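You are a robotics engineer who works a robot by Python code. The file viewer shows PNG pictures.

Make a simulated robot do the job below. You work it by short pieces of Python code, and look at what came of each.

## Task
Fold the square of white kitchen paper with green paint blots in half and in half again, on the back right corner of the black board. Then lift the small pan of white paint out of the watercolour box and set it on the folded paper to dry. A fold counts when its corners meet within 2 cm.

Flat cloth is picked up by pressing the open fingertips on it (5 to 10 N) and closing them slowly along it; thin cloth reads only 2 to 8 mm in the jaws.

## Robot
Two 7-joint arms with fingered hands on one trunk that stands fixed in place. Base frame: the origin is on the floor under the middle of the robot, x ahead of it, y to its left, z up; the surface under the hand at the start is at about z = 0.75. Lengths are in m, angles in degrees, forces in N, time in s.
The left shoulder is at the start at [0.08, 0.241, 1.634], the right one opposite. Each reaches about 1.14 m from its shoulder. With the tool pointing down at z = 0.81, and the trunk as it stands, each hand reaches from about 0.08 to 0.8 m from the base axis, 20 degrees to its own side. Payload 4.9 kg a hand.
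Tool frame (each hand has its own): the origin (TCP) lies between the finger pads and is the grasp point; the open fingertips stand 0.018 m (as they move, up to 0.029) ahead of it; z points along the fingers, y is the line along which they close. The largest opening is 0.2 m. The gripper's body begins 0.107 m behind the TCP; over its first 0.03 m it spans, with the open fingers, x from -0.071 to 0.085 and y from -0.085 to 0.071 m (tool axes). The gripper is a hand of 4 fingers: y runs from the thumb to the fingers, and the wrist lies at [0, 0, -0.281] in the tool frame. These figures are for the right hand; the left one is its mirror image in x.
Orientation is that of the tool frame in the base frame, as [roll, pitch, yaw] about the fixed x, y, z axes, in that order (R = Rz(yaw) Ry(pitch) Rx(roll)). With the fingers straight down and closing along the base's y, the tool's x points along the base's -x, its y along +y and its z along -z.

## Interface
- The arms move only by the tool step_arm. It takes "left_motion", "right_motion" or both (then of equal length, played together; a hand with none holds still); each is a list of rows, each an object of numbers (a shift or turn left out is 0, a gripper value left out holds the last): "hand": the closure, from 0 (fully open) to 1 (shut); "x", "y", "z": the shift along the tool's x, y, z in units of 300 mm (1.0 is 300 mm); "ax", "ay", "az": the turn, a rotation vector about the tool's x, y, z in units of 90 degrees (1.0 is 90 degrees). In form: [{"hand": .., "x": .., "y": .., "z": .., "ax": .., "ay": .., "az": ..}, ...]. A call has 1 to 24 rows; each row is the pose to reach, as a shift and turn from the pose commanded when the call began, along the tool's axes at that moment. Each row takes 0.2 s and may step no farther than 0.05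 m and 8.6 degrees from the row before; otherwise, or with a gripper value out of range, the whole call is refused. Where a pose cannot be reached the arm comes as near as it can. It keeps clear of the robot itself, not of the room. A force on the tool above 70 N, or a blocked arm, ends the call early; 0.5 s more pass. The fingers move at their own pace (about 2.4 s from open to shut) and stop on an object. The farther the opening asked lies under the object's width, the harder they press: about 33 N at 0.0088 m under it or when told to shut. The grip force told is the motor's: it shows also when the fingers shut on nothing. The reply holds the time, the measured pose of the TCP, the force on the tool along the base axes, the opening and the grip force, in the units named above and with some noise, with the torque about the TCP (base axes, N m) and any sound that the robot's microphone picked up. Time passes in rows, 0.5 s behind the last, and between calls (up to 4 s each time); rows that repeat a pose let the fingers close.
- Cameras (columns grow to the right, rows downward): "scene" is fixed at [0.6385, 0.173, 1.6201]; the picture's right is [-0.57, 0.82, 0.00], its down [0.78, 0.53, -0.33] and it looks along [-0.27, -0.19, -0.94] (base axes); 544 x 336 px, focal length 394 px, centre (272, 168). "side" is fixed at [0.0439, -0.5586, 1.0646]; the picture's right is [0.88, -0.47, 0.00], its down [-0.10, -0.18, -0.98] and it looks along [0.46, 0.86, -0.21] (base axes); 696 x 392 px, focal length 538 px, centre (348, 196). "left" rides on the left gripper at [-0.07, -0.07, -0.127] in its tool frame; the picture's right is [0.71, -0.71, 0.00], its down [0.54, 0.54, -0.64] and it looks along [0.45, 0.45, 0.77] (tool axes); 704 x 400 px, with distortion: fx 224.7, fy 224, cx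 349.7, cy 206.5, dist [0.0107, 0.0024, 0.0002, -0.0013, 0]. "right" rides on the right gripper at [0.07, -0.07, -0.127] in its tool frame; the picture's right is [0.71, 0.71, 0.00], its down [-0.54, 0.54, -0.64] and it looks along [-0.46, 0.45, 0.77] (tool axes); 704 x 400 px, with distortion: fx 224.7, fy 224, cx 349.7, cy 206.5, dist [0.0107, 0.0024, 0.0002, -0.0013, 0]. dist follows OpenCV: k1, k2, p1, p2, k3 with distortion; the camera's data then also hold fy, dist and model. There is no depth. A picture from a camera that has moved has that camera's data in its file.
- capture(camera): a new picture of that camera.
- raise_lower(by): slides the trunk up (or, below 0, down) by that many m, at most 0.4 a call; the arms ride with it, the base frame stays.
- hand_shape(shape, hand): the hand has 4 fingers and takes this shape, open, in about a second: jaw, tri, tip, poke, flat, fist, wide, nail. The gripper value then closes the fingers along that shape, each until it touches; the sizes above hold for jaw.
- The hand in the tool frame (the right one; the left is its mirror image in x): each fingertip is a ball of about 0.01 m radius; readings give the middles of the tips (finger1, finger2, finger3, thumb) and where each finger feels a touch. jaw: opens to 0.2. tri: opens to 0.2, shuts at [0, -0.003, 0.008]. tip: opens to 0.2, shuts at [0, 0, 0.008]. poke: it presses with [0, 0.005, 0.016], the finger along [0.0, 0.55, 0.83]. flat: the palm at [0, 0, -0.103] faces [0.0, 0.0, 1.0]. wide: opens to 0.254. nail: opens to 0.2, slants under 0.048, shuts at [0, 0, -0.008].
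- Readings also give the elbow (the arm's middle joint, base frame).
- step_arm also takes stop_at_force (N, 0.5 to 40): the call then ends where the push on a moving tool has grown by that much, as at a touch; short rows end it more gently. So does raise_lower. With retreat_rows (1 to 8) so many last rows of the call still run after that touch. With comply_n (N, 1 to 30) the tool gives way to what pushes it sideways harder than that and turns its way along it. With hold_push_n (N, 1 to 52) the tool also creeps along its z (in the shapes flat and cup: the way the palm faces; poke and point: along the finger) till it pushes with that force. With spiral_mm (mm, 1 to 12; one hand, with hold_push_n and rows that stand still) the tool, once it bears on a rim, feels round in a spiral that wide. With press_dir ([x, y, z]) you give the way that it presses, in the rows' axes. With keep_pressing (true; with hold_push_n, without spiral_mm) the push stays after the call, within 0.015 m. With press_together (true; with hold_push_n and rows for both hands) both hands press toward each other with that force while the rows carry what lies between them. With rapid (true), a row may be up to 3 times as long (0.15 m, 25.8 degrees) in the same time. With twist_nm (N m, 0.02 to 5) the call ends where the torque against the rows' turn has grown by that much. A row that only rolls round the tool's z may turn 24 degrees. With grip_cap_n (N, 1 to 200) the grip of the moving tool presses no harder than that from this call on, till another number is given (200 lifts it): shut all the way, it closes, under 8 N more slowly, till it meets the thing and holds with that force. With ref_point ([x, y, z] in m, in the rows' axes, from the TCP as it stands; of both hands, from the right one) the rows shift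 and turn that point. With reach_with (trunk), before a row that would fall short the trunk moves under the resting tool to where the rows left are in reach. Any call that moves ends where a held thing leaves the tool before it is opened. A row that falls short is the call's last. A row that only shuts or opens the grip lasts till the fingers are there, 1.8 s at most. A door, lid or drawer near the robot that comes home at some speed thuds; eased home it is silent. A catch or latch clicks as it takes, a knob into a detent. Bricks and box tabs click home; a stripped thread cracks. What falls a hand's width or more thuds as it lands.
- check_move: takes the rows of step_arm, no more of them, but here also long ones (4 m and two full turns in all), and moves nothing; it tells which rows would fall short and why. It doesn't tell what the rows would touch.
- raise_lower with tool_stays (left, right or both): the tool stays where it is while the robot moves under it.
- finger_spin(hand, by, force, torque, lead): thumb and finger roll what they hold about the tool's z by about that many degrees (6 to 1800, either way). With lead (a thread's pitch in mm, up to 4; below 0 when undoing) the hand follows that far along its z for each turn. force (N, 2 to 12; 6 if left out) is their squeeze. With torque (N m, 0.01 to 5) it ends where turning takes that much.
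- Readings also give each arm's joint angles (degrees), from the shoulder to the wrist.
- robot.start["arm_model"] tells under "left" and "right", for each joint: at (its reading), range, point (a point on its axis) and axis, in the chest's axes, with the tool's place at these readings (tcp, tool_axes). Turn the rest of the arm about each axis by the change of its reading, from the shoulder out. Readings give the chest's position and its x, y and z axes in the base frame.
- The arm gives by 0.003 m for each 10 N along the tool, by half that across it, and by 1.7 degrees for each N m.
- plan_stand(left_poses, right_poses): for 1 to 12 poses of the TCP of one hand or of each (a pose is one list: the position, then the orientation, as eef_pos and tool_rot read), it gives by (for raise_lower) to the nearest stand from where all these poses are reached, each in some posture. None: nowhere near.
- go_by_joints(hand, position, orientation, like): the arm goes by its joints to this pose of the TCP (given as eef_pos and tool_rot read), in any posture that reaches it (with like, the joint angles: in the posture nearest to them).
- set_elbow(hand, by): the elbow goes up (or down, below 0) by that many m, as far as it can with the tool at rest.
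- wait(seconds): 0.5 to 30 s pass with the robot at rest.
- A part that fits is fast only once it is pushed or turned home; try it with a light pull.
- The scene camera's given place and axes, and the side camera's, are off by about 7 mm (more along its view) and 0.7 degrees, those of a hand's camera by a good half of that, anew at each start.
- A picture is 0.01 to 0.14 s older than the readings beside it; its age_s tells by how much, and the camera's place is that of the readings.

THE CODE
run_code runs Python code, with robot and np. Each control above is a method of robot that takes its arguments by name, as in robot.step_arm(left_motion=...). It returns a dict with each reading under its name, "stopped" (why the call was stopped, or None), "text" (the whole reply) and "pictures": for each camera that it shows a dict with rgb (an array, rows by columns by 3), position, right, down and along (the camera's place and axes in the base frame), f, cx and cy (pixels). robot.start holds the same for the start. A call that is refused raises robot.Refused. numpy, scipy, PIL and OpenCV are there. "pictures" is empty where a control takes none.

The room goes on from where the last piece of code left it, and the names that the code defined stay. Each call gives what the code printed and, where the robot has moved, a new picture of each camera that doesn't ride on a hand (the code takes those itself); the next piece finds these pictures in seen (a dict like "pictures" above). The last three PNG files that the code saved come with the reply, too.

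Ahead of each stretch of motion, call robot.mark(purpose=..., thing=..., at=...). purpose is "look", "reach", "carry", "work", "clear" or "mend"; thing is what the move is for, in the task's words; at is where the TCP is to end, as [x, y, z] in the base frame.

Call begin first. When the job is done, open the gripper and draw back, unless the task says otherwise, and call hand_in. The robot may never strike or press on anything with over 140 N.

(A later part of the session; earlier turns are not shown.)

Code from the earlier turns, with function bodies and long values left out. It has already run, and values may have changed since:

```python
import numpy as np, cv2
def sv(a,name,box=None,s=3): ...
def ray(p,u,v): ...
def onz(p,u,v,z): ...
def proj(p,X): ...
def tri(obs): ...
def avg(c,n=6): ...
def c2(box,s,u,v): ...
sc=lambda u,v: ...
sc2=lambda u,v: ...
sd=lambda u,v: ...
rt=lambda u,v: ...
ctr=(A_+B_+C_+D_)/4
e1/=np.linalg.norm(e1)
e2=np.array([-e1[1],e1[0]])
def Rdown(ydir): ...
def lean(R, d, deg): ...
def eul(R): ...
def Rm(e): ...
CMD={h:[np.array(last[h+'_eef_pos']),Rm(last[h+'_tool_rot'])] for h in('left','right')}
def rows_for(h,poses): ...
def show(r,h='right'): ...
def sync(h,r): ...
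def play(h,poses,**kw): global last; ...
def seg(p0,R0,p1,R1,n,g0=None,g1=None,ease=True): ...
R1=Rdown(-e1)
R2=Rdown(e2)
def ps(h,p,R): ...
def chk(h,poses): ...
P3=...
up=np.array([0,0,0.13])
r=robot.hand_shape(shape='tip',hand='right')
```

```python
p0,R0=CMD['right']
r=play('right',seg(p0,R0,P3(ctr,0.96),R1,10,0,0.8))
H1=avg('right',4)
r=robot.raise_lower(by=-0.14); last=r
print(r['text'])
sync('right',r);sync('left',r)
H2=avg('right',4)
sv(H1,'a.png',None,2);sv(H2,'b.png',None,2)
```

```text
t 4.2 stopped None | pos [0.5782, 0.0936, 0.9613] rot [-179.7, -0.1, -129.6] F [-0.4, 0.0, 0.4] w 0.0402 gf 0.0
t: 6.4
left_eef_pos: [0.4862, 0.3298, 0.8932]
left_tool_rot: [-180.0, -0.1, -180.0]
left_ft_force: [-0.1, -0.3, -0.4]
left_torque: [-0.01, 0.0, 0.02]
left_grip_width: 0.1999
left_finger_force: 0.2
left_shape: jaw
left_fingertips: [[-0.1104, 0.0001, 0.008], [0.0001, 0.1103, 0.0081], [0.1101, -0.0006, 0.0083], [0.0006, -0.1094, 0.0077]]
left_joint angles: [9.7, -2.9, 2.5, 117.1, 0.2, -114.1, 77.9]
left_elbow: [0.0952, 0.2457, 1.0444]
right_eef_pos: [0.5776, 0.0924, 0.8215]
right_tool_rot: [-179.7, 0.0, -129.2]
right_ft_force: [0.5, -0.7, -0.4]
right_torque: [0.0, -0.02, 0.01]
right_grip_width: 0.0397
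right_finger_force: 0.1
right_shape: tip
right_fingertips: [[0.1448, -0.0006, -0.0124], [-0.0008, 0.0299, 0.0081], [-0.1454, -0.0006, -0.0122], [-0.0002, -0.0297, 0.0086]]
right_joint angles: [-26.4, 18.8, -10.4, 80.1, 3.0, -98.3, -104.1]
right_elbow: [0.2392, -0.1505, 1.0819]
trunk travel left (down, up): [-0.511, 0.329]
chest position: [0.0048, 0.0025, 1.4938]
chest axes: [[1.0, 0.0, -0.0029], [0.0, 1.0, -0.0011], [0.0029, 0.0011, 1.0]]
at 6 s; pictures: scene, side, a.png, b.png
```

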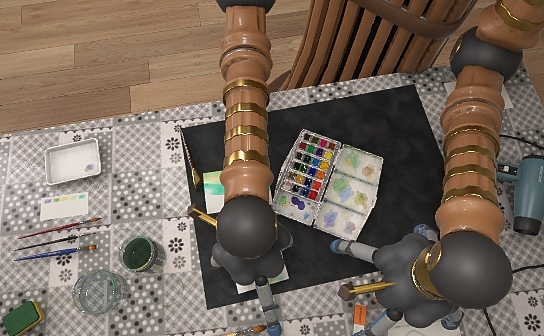

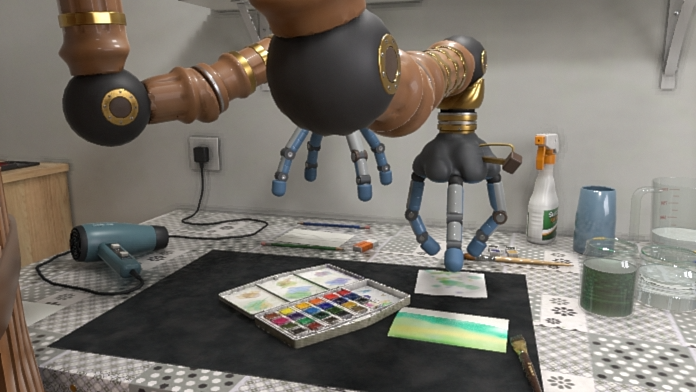

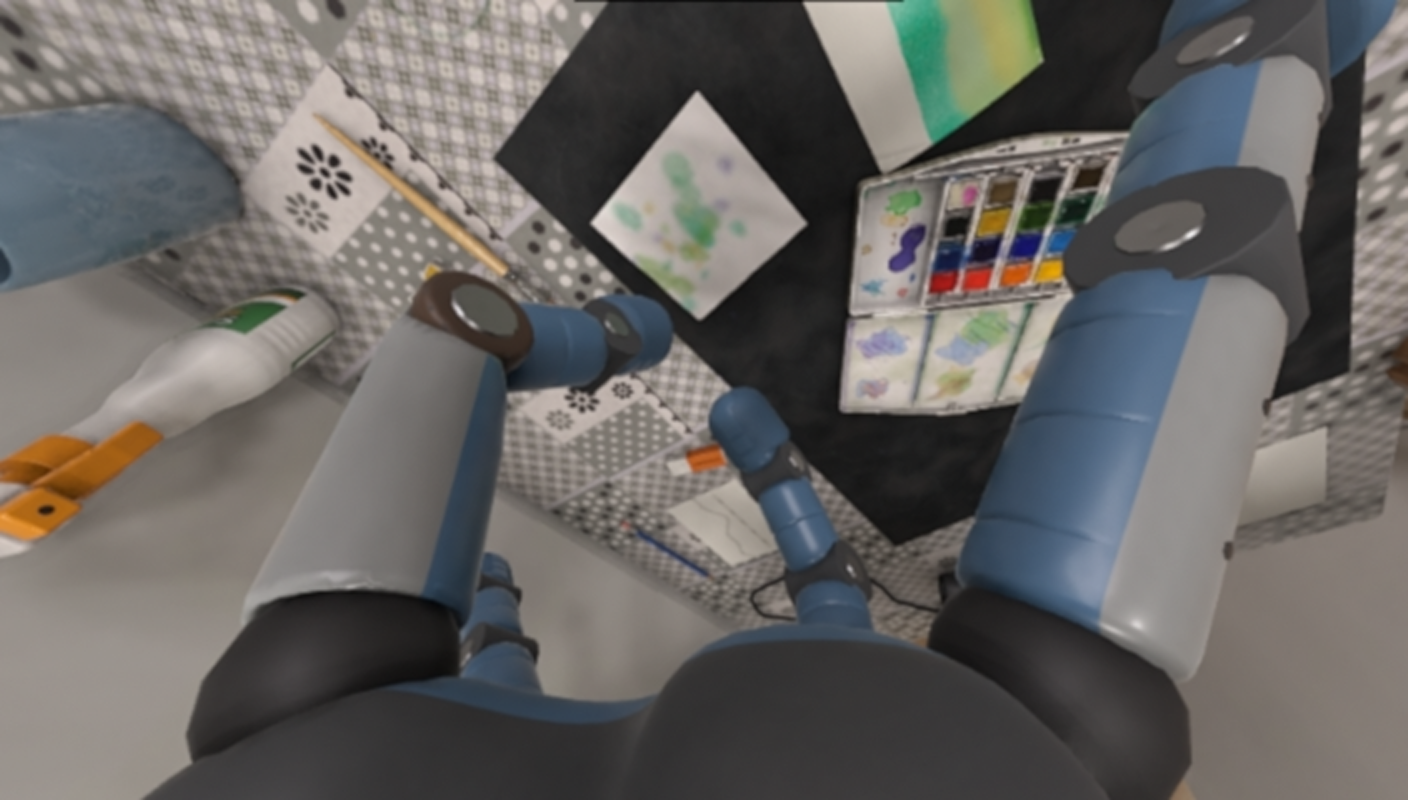

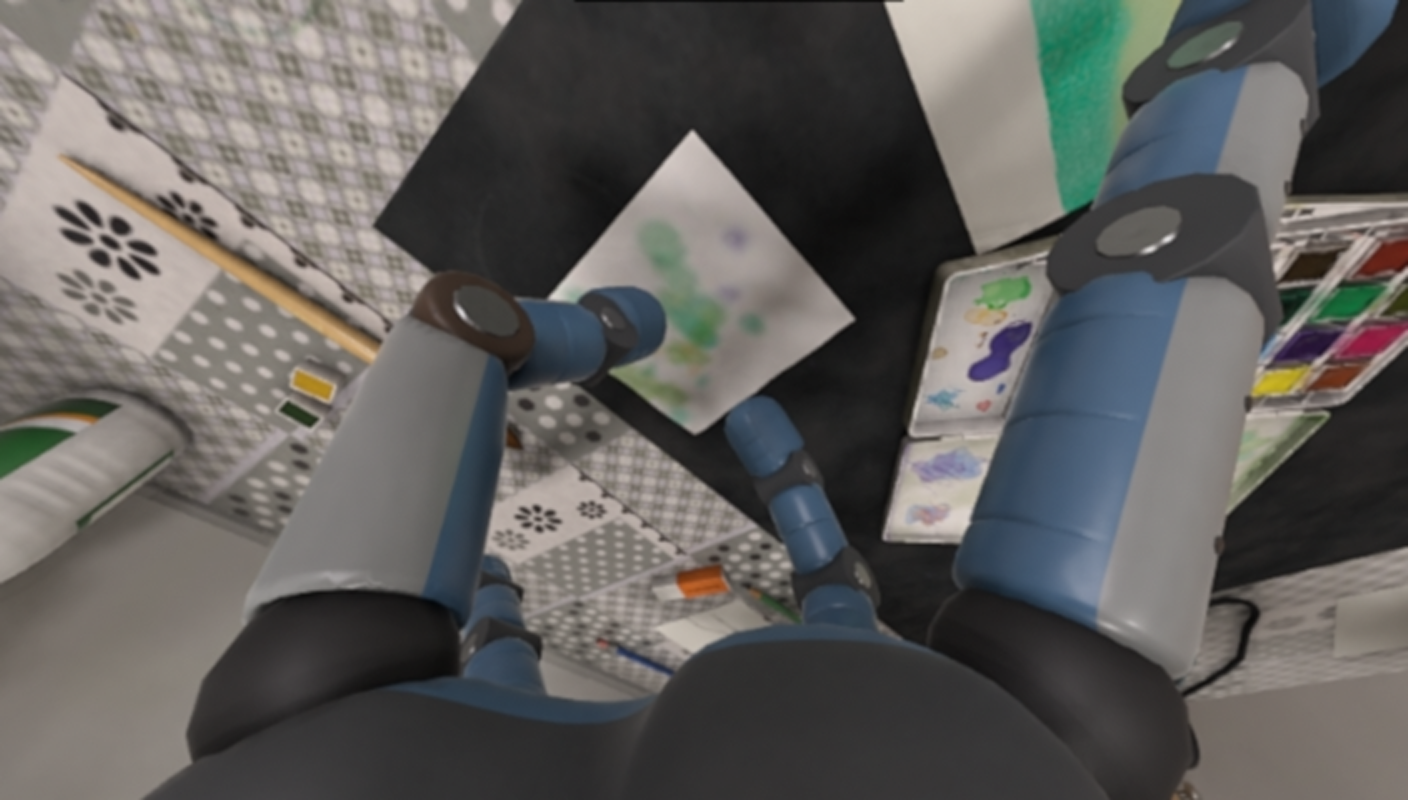

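```python
h1=lambda u,v:(H1,u/2,v/2); h2=lambda u,v:(H2,u/2,v/2)
for k,o in {'A':[h1(697,90),h2(693,128),rt(265,727)],'B':[h1(808,224),h2(856,320),rt(652,698)],'C':[h1(700,320),h2(695,436),rt(621,955)],'D':[h1(591,222),rt(292,976)],'bd':[h1(495,158),h2(374,226),rt(102,1001)],'pink':[h1(969,189),rt(942,418),sc2(253,573)]}.items():
    print(k,*tri(o),[onz(*q,0.751)[:2] for q in o])
sv(H1,'a.png',(420,55,560,165),9)
sv(H2,'b.png',(125,165,200,230),12)
sv(H2,'c.png',(630,85,704,220),7)
```

```text
A [0.5877 0.0196 0.7505] [0.0003, 0.0006, 0.0004] [array([0.5877, 0.0193]), array([0.5875, 0.0202]), array([0.5877, 0.019 ])]
B [0.5017 0.0897 0.7519] [0.0006, 0.0011, 0.0004] [array([0.5013, 0.0893]), array([0.5013, 0.0913]), array([0.5018, 0.0898])]
C [0.5714 0.1733 0.7528] [0.001, 0.0012, 0.0007] [array([0.5711, 0.1731]), array([0.572 , 0.1762]), array([0.5715, 0.1751])]
D [0.656  0.1024 0.7531] [0.0001, 0.0001] [array([0.6563, 0.1031]), array([0.6577, 0.1041])]
bd [0.7187 0.0701 0.7472] [0.0008, 0.0018, 0.001] [array([0.7165, 0.0687]), array([0.7182, 0.0697]), array([0.7137, 0.0666])]
pink [0.4036 0.0552 0.765 ] [0.0021, 0.0011, 0.0015] [array([0.3978, 0.0565]), array([0.4027, 0.0669]), array([0.3981, 0.0533])]
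at 6 s; pictures: a.png, b.png, c.png
```

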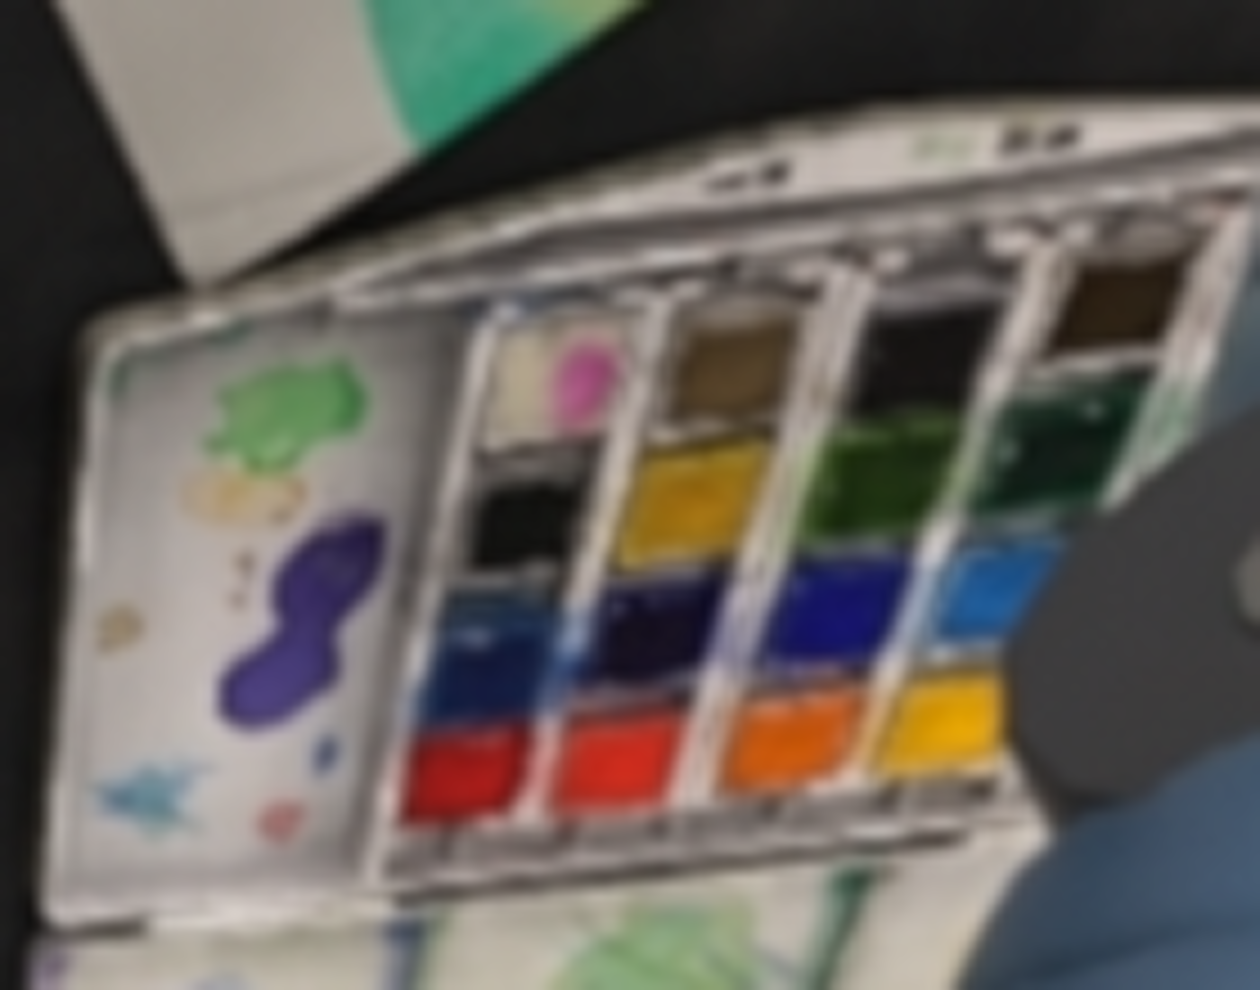

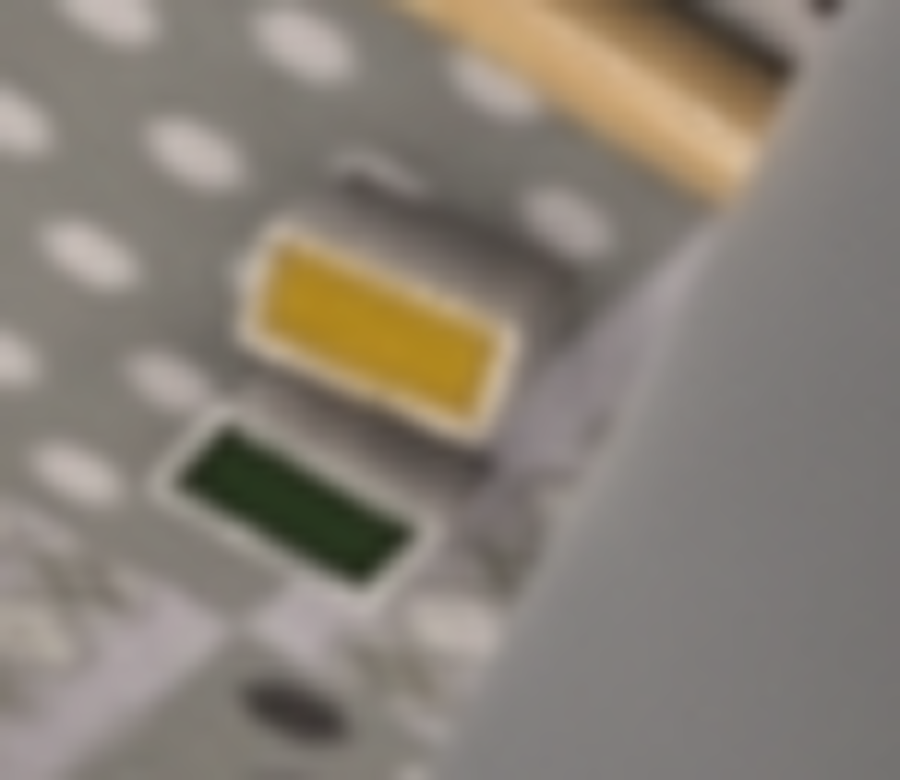

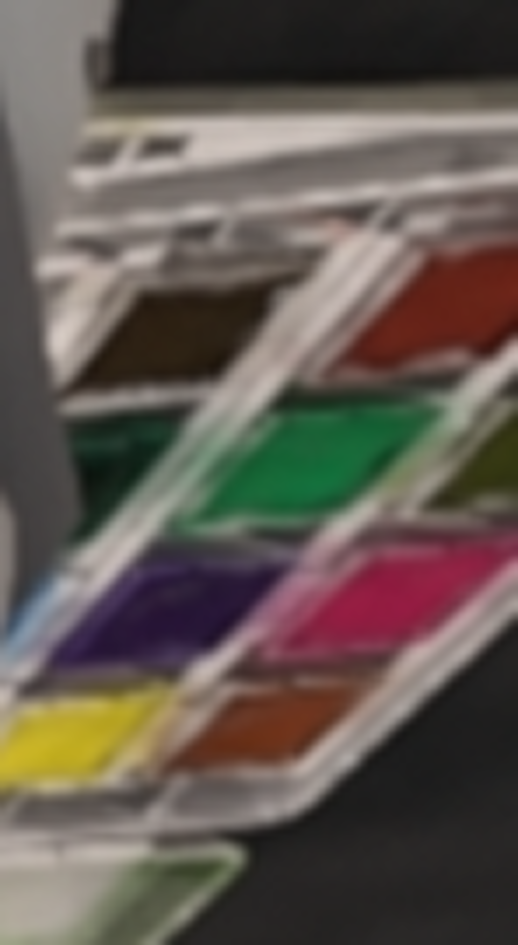

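```python
ctr=np.array([0.5795,0.0960])
robot.mark(purpose='reach',thing='square of white kitchen paper',at=[float(ctr[0]),float(ctr[1]),0.77])
p0,R0=CMD['right']
r=play('right',seg(p0,R0,P3(ctr,0.774),R1,4))
p0,R0=CMD['right']
r=play('right',[(p0,R0,None)]*4,hold_push_n=6)
print(r['right_fingertips'])
def snap(tag='',box=(220,40,500,300),sbox=(380,210,560,320)):
    global Hc,Sc
    Hc=avg('right',3);Sc=avg('side',3)
    sv(Hc,'a.png',box,4);sv(Sc,'b.png',sbox,7)
snap()
```

```text
t 7.7 stopped None | pos [0.5794, 0.0961, 0.7714] rot [179.7, -0.2, -129.2] F [0.7, -0.1, 0.3] w 0.0397 gf 0.2
t 8.8 stopped None | pos [0.5804, 0.0976, 0.7708] rot [179.8, -0.1, -129.3] F [0.4, 0.0, 6.5] w 0.0402 gf 0.1
[[0.1448, -0.0006, -0.0124], [-0.0008, 0.0299, 0.0081], [-0.1454, -0.0006, -0.0122], [0.0002, -0.029, 0.008]]
at 9 s; pictures: scene, side, a.png, b.png
```

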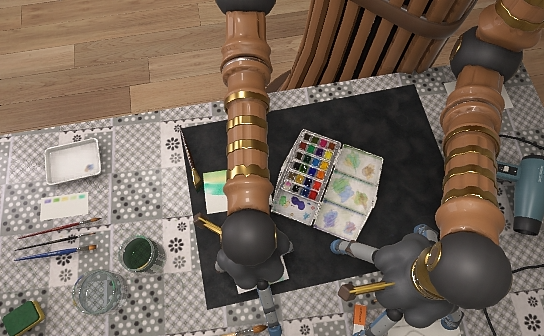

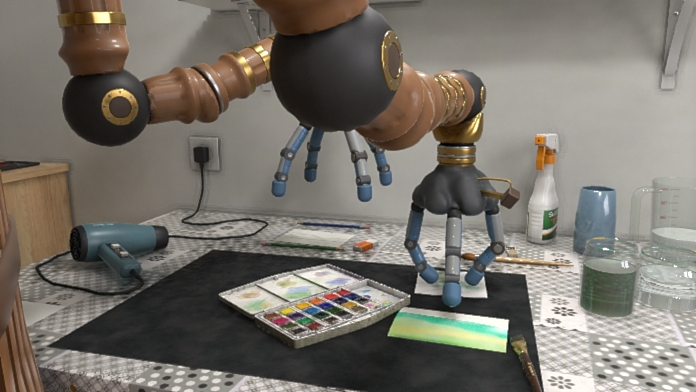

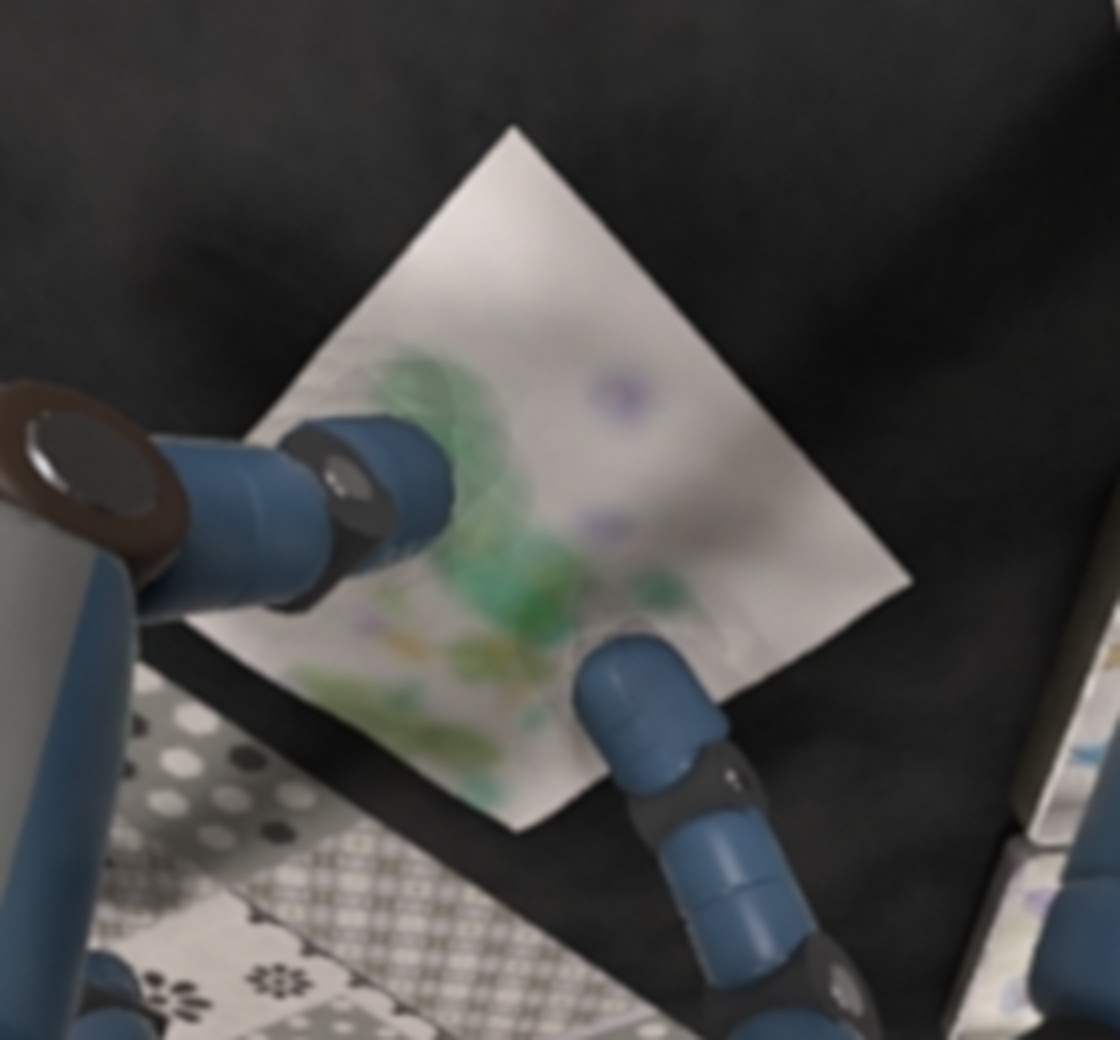

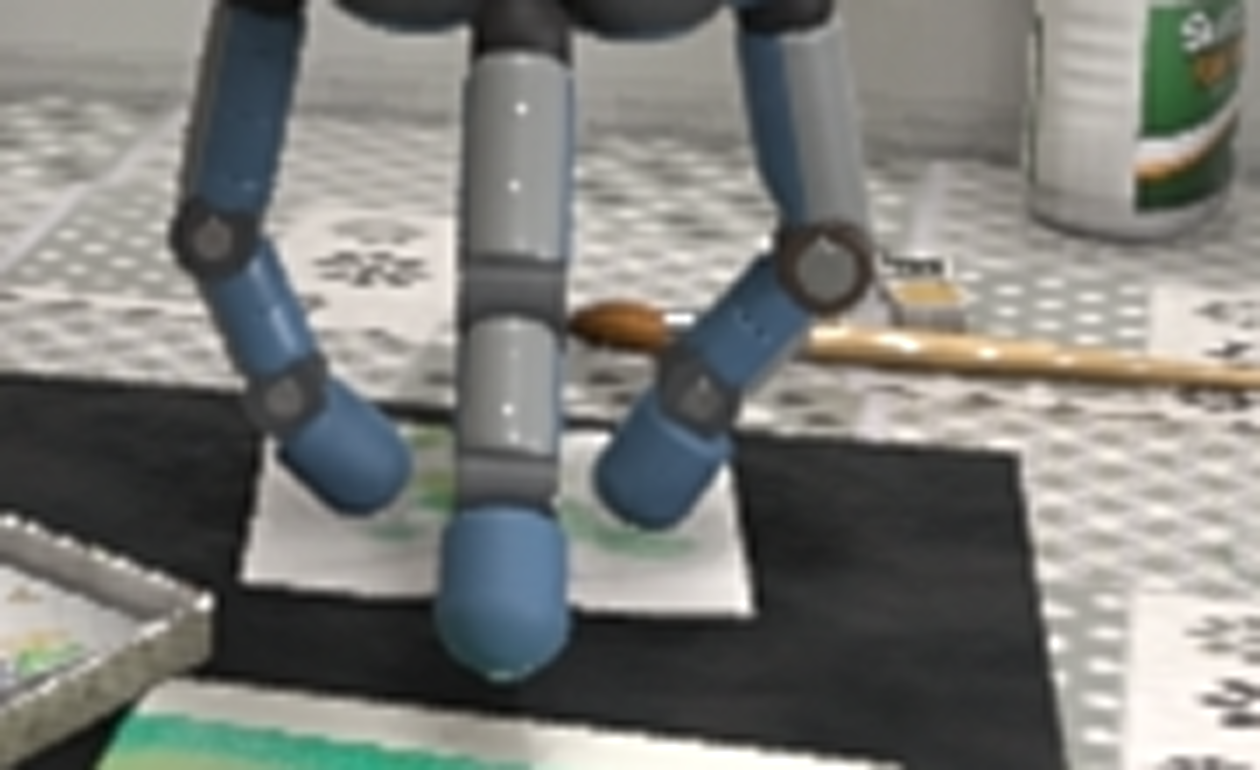

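```python
robot.mark(purpose='work',thing='square of white kitchen paper (first fold)',at=[float(ctr[0]),float(ctr[1]),0.771])
p0,R0=CMD['right']
gs=list(np.linspace(0.8,1.0,11)[1:])+[1.0,1.0]
r=play('right',[(p0,R0,g) for g in gs],hold_push_n=6)
print(r['text'])
snap()
```

```text
t 13.0 stopped None | pos [0.5795, 0.0963, 0.7654] rot [179.8, -0.4, -129.0] F [-0.6, -1.3, 5.0] w 0.0142 gf 33.2
t: 13.0
left_eef_pos: [0.4862, 0.3295, 0.8937]
left_tool_rot: [-180.0, -0.1, -180.0]
left_ft_force: [0.1, 0.2, 0.1]
left_mean force: [0.0, -0.14, -0.02]
left_torque: [-0.01, 0.02, 0.02]
left_grip_width: 0.1999
left_finger_force: 0.1
left_shape: jaw
left_fingertips: [[-0.1104, 0.0001, 0.008], [0.0001, 0.1103, 0.0081], [0.1101, -0.0006, 0.0083], [0.0006, -0.1094, 0.0077]]
left_joint angles: [9.7, -2.8, 2.5, 116.9, 0.2, -114.0, 77.8]
left_elbow: [0.0968, 0.2451, 1.045]
right_eef_pos: [0.5795, 0.0963, 0.7654]
right_tool_rot: [179.8, -0.4, -129.0]
right_ft_force: [-0.6, -1.3, 5.0]
right_mean force: [0.19, -0.71, 4.85]
right_torque: [-0.12, 0.1, 0.06]
right_grip_width: 0.0142
right_finger_force: 33.2
right_shape: tip
right_fingertips: [[0.1204, 0.0006, 0.0052], [0.0003, 0.0062, 0.0011], [-0.1166, -0.0003, 0.0057], [0.0004, -0.0043, 0.0024]]
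right_touch: [-, -, [-0.1176, 0.0, 0.0142], -]
right_joint angles: [-26.6, 19.9, -10.8, 70.7, 3.7, -90.5, -104.1]
right_elbow: [0.2474, -0.1476, 1.0861]
right joints allow a turn about the tool's z of: [290.0, -70.0]
trunk travel left (down, up): [-0.511, 0.329]
chest position: [0.0045, 0.0024, 1.4937]
chest axes: [[1.0, 0.0, -0.0027], [0.0, 1.0, -0.0011], [0.0027, 0.0011, 1.0]]
at 13 s; pictures: scene, side, a.png, b.png
```

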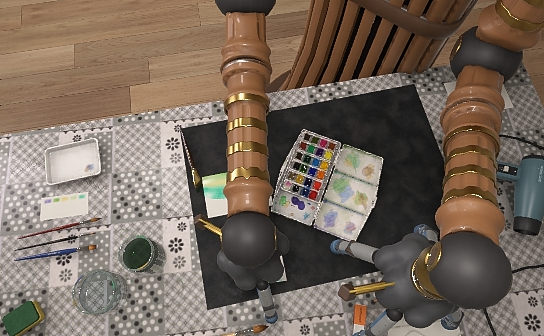

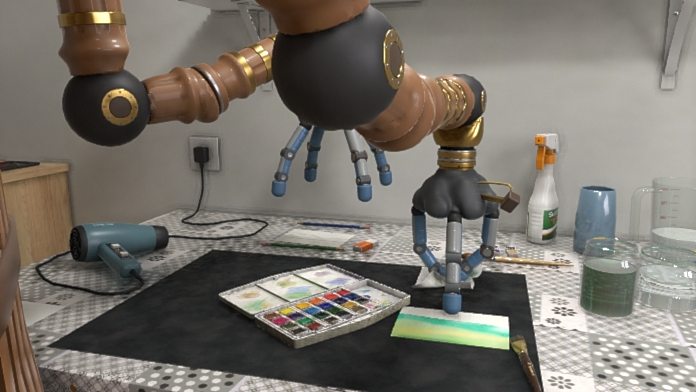

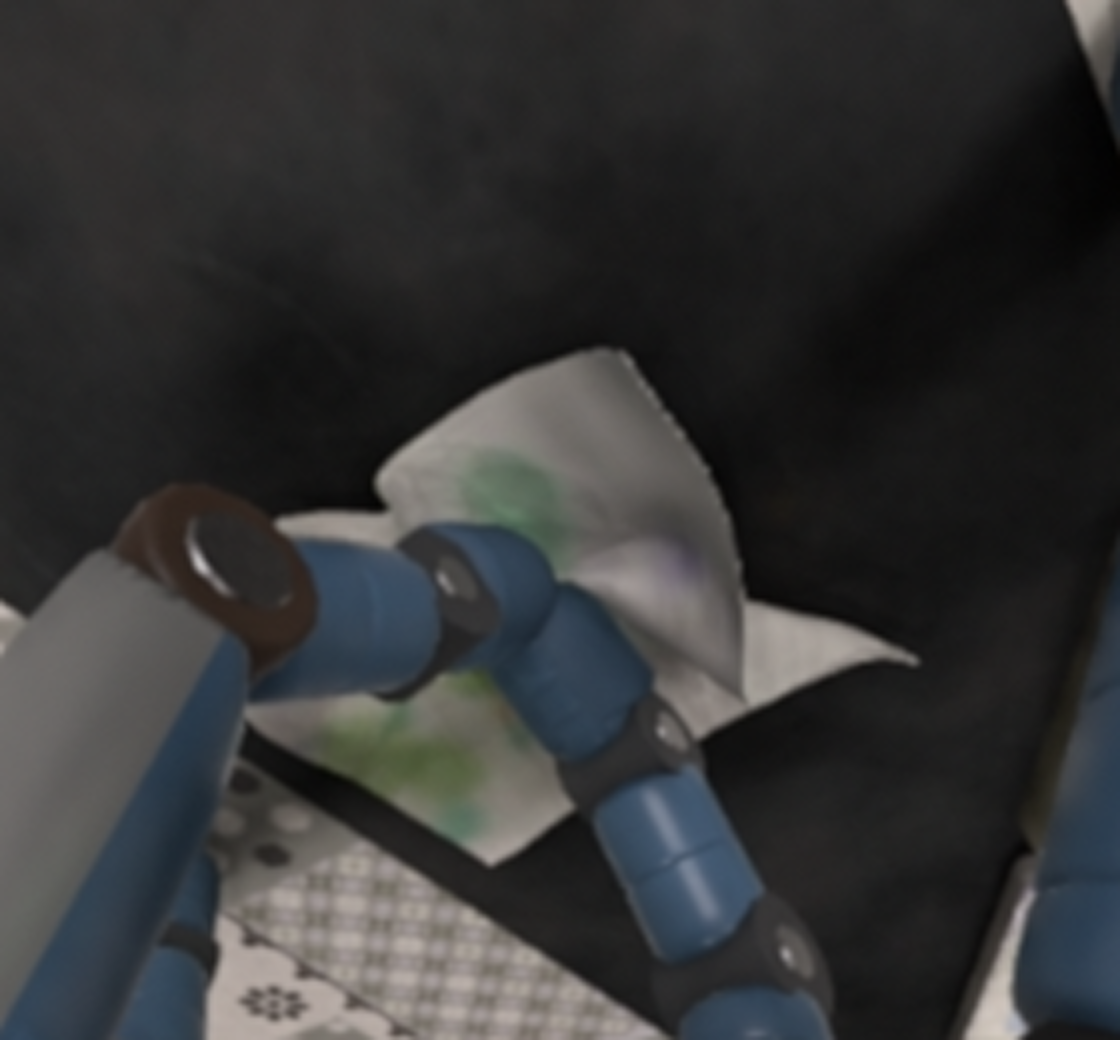

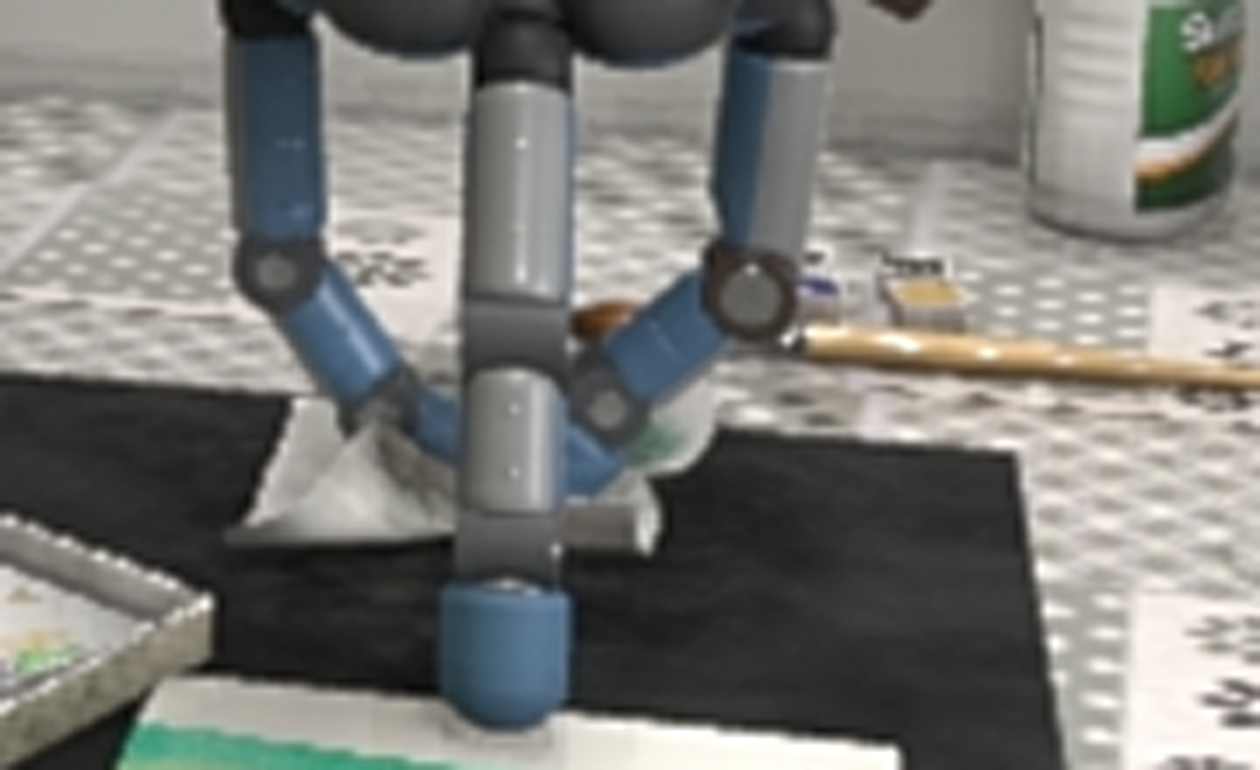

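```python
r=robot.capture(camera='right'); print(r['text'])
Hc=avg('right',6);Sc=avg('side',6);Tc=avg('scene',6)
sv(Hc,'a.png',(270,110,460,270),7);sv(Sc,'b.png',(400,245,500,310),12);sv(Tc,'c.png',(190,150,330,320),6)
```

```text
taken
at 13 s; pictures: a.png, b.png, c.png
```

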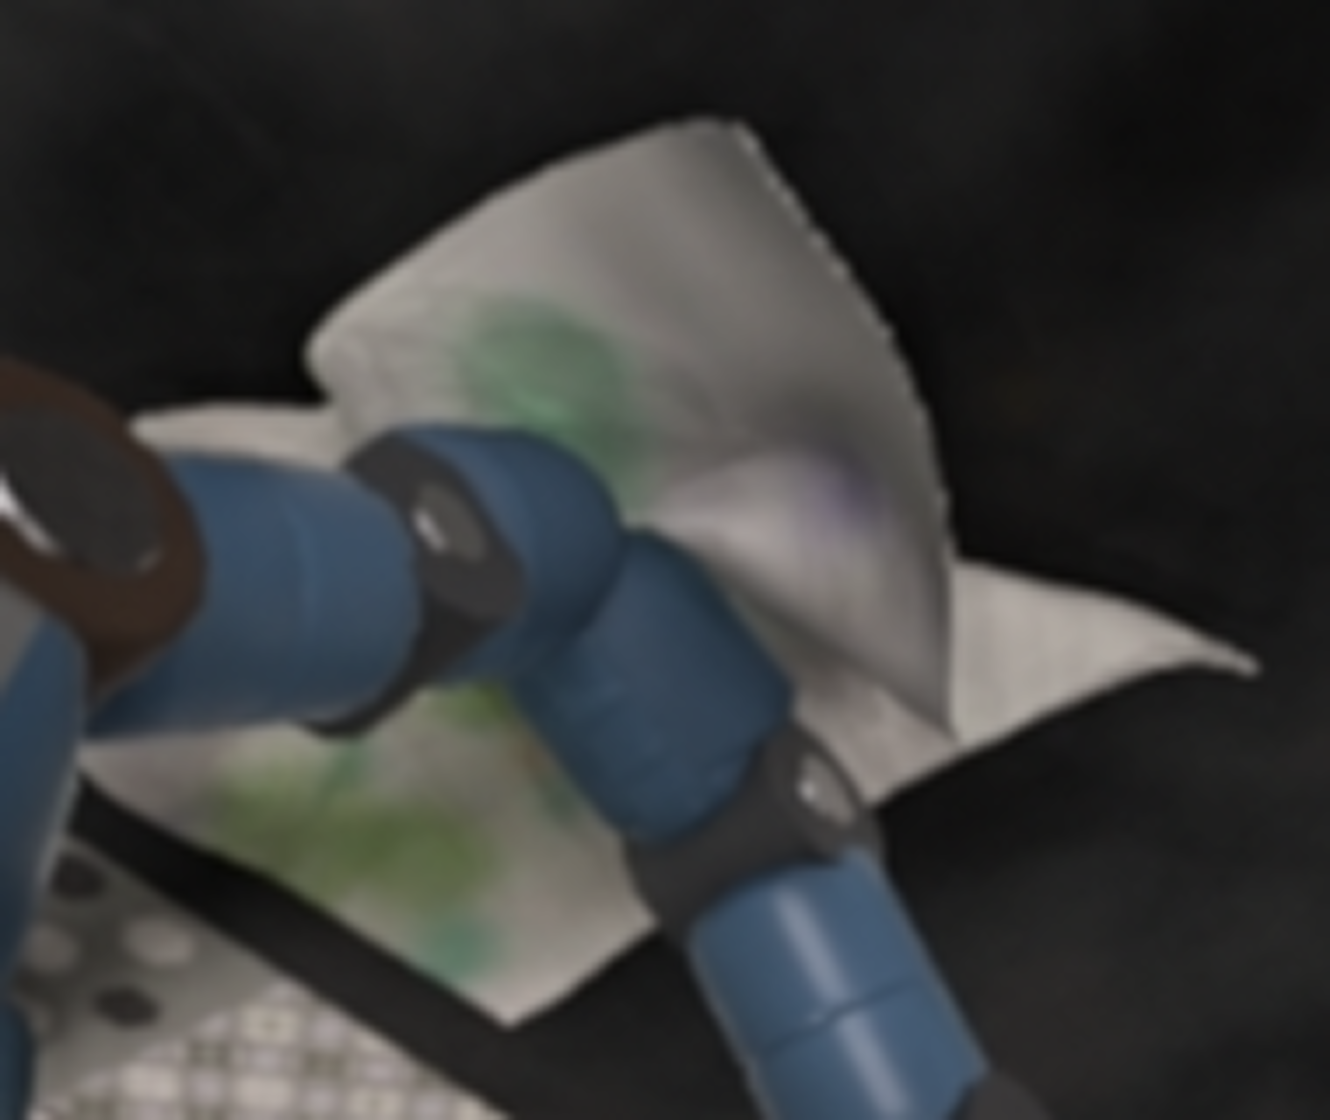

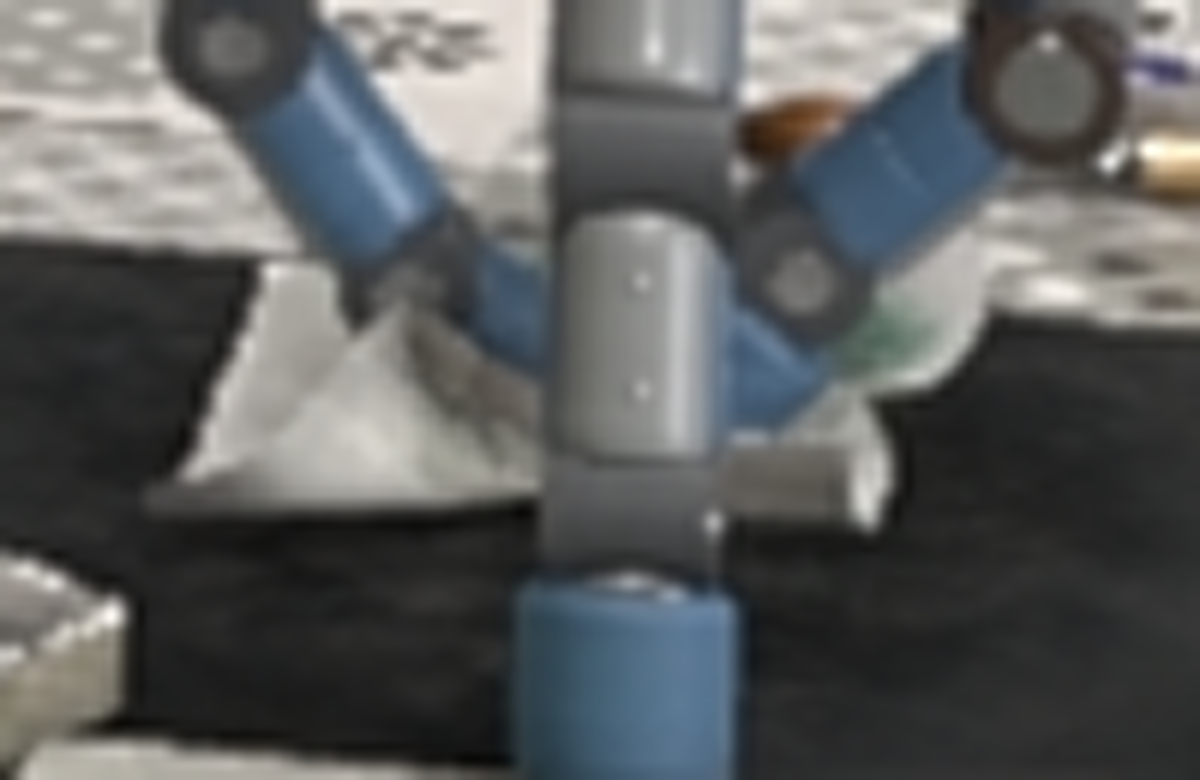

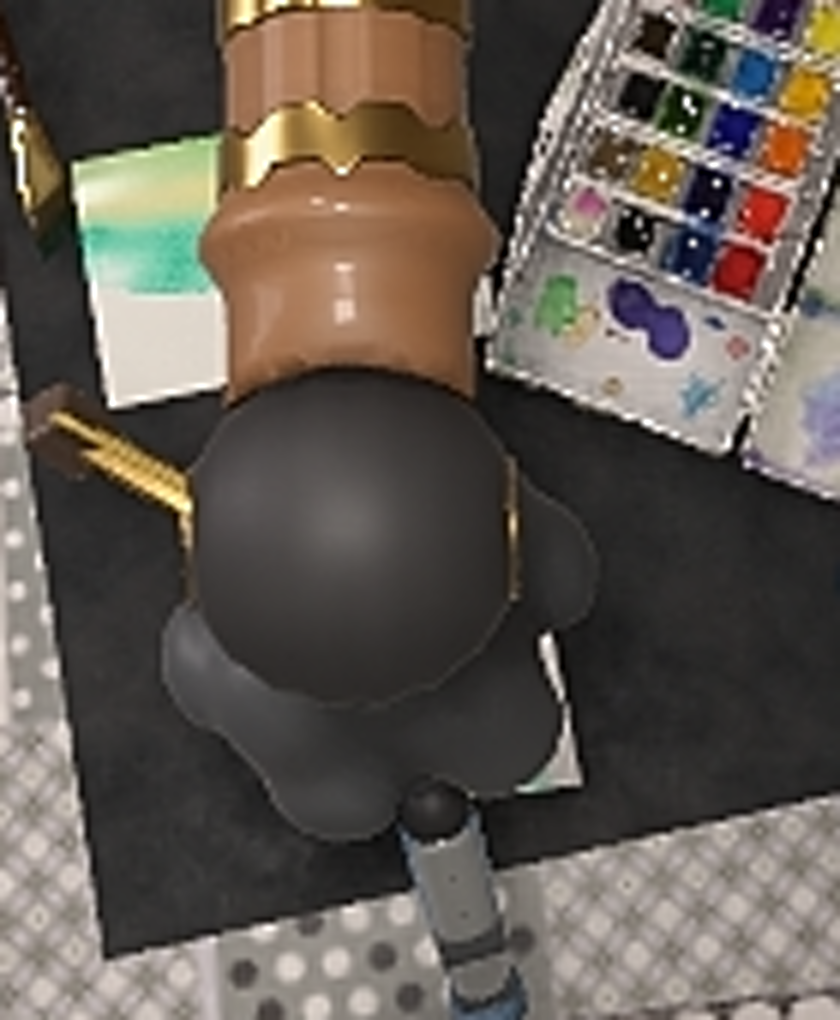

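```python
robot.mark(purpose='mend',thing='square of white kitchen paper (ease the crumpling pinch)',at=[float(ctr[0]),float(ctr[1]),0.770])
p0,R0=CMD['right']
r=play('right',[(P3(ctr,0.767),R1,0.98),(P3(ctr,0.769),R1,0.98),(P3(ctr,0.770),R1,0.98),(P3(ctr,0.770),R1,0.98)])
print(r['right_fingertips'],r.get('right_touch'),r.get('right_mean force'))
def snap2(box=(250,70,480,280),sbox=(395,235,510,315)):
    global Hc,Sc
    Hc=avg('right',4);Sc=avg('side',4)
    sv(Hc,'a.png',box,5);sv(Sc,'b.png',sbox,10)
snap2()
```

```text
t 14.1 stopped None | pos [0.5785, 0.0959, 0.7681] rot [-180.0, 0.1, -130.0] F [-0.1, -0.3, 0.3] w 0.0141 gf 32.9
[[0.1167, -0.0006, 0.0053], [0.0003, 0.0062, 0.0011], [-0.1158, -0.001, 0.0067], [0.0004, -0.0043, 0.0024]] None None
at 14 s; pictures: scene, side, a.png, b.png
```

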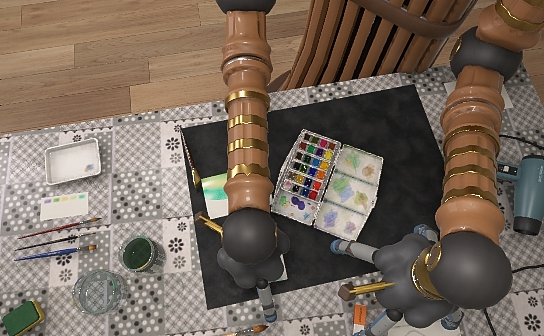

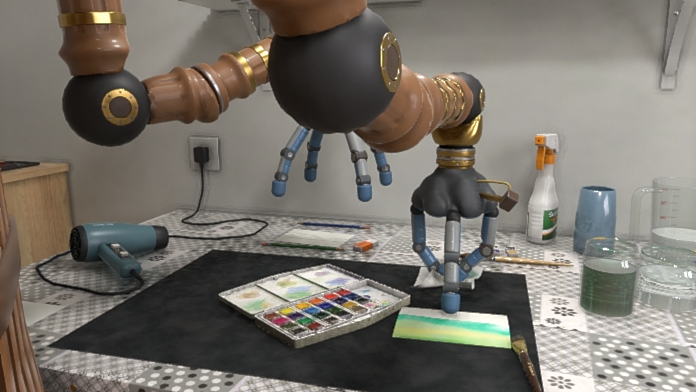

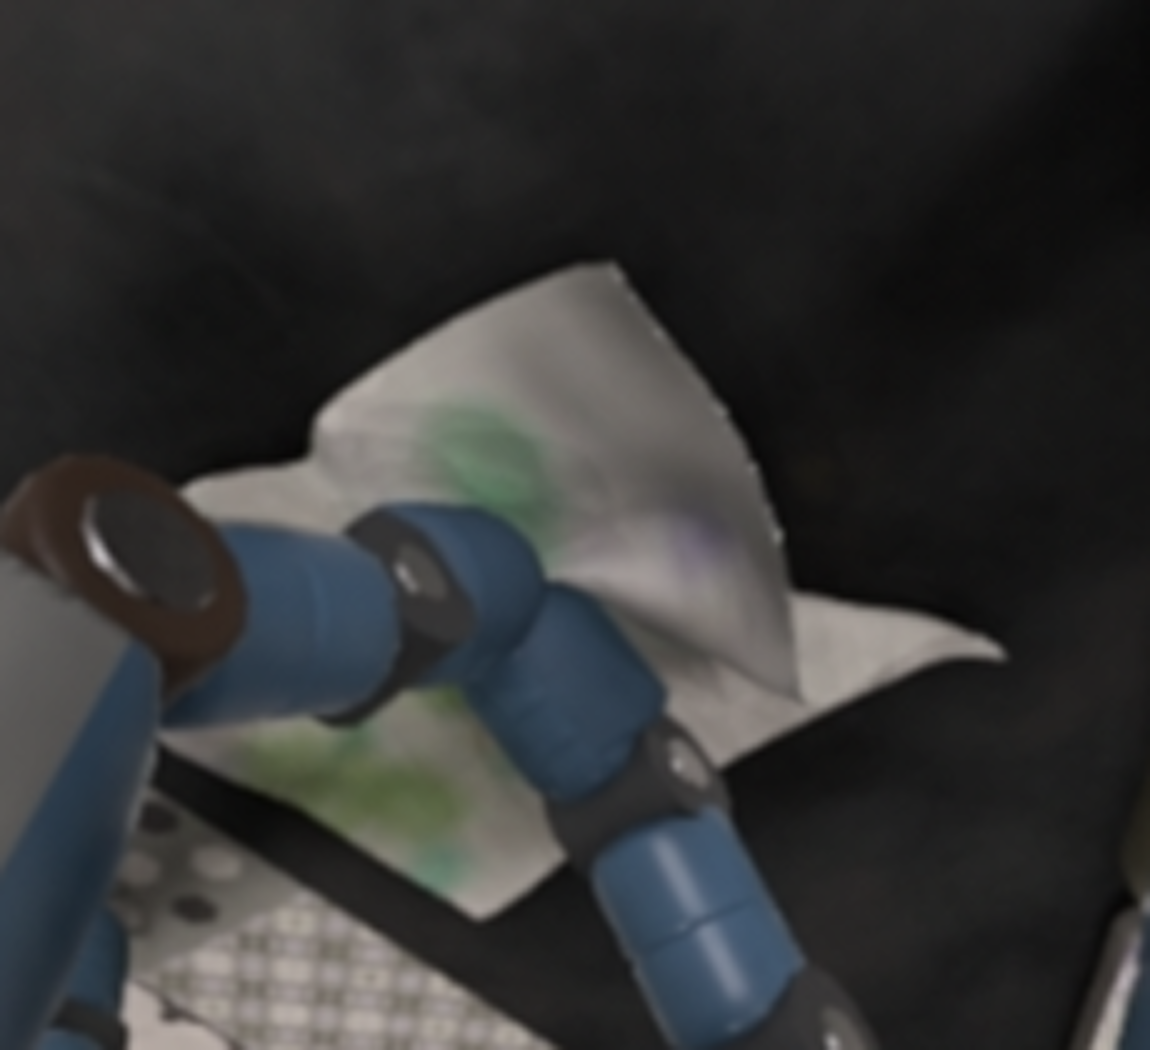

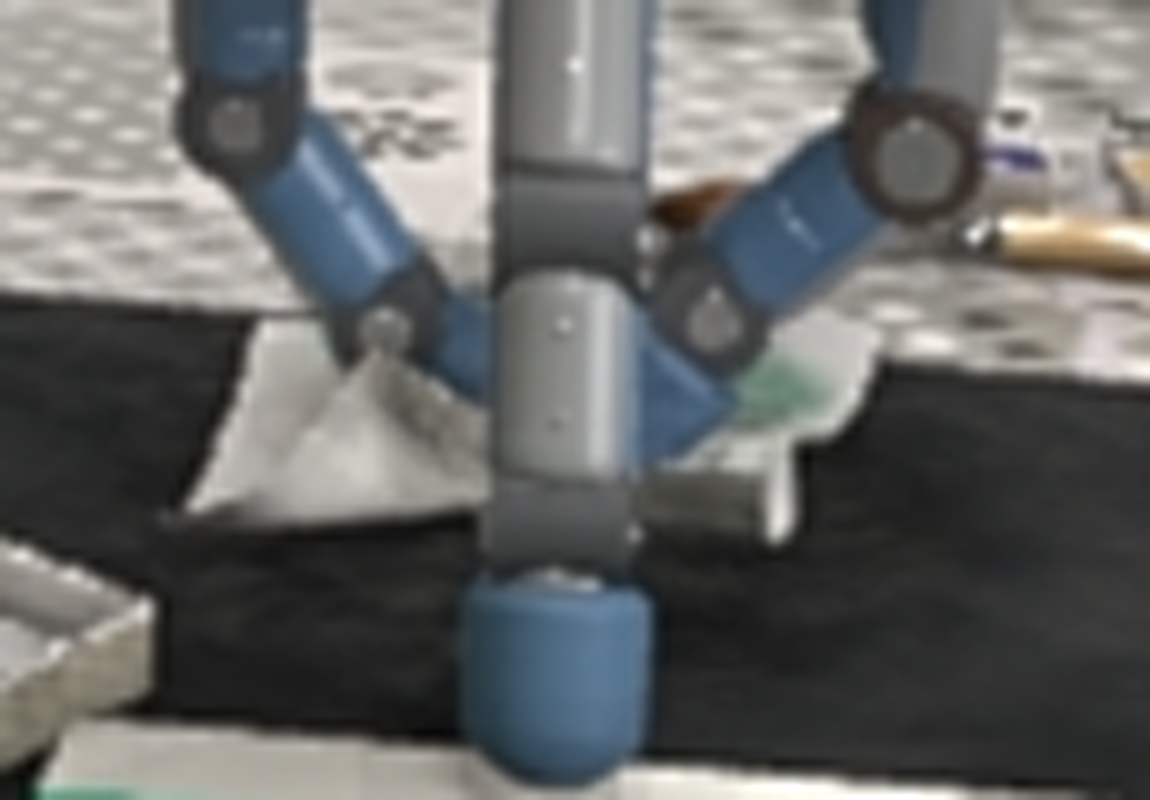

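```python
robot.mark(purpose='mend',thing='square of white kitchen paper (spread it flat again)',at=[float(ctr[0]),float(ctr[1]),0.771])
p0,R0=CMD['right']
gs=[0.92,0.92,0.90,0.88,0.86,0.84,0.82,0.80,0.80]
r=play('right',[(p0,R0,g) for g in gs],hold_push_n=4)
print(r['right_fingertips'],r.get('right_touch'),r.get('right_mean force'))
snap2()
```

```text
t 16.7 stopped None | pos [0.5798, 0.0968, 0.7712] rot [-179.9, 0.2, -130.0] F [0.3, -0.2, -0.1] w 0.0367 gf 0.0
[[0.1353, -0.0009, -0.0058], [-0.0006, 0.0035, -0.0068], [-0.1373, 0.0002, -0.0057], [-0.0006, -0.0111, -0.0024]] None [-0.82, 0.66, 5.24]
at 18 s; pictures: scene, side, a.png, b.png
```

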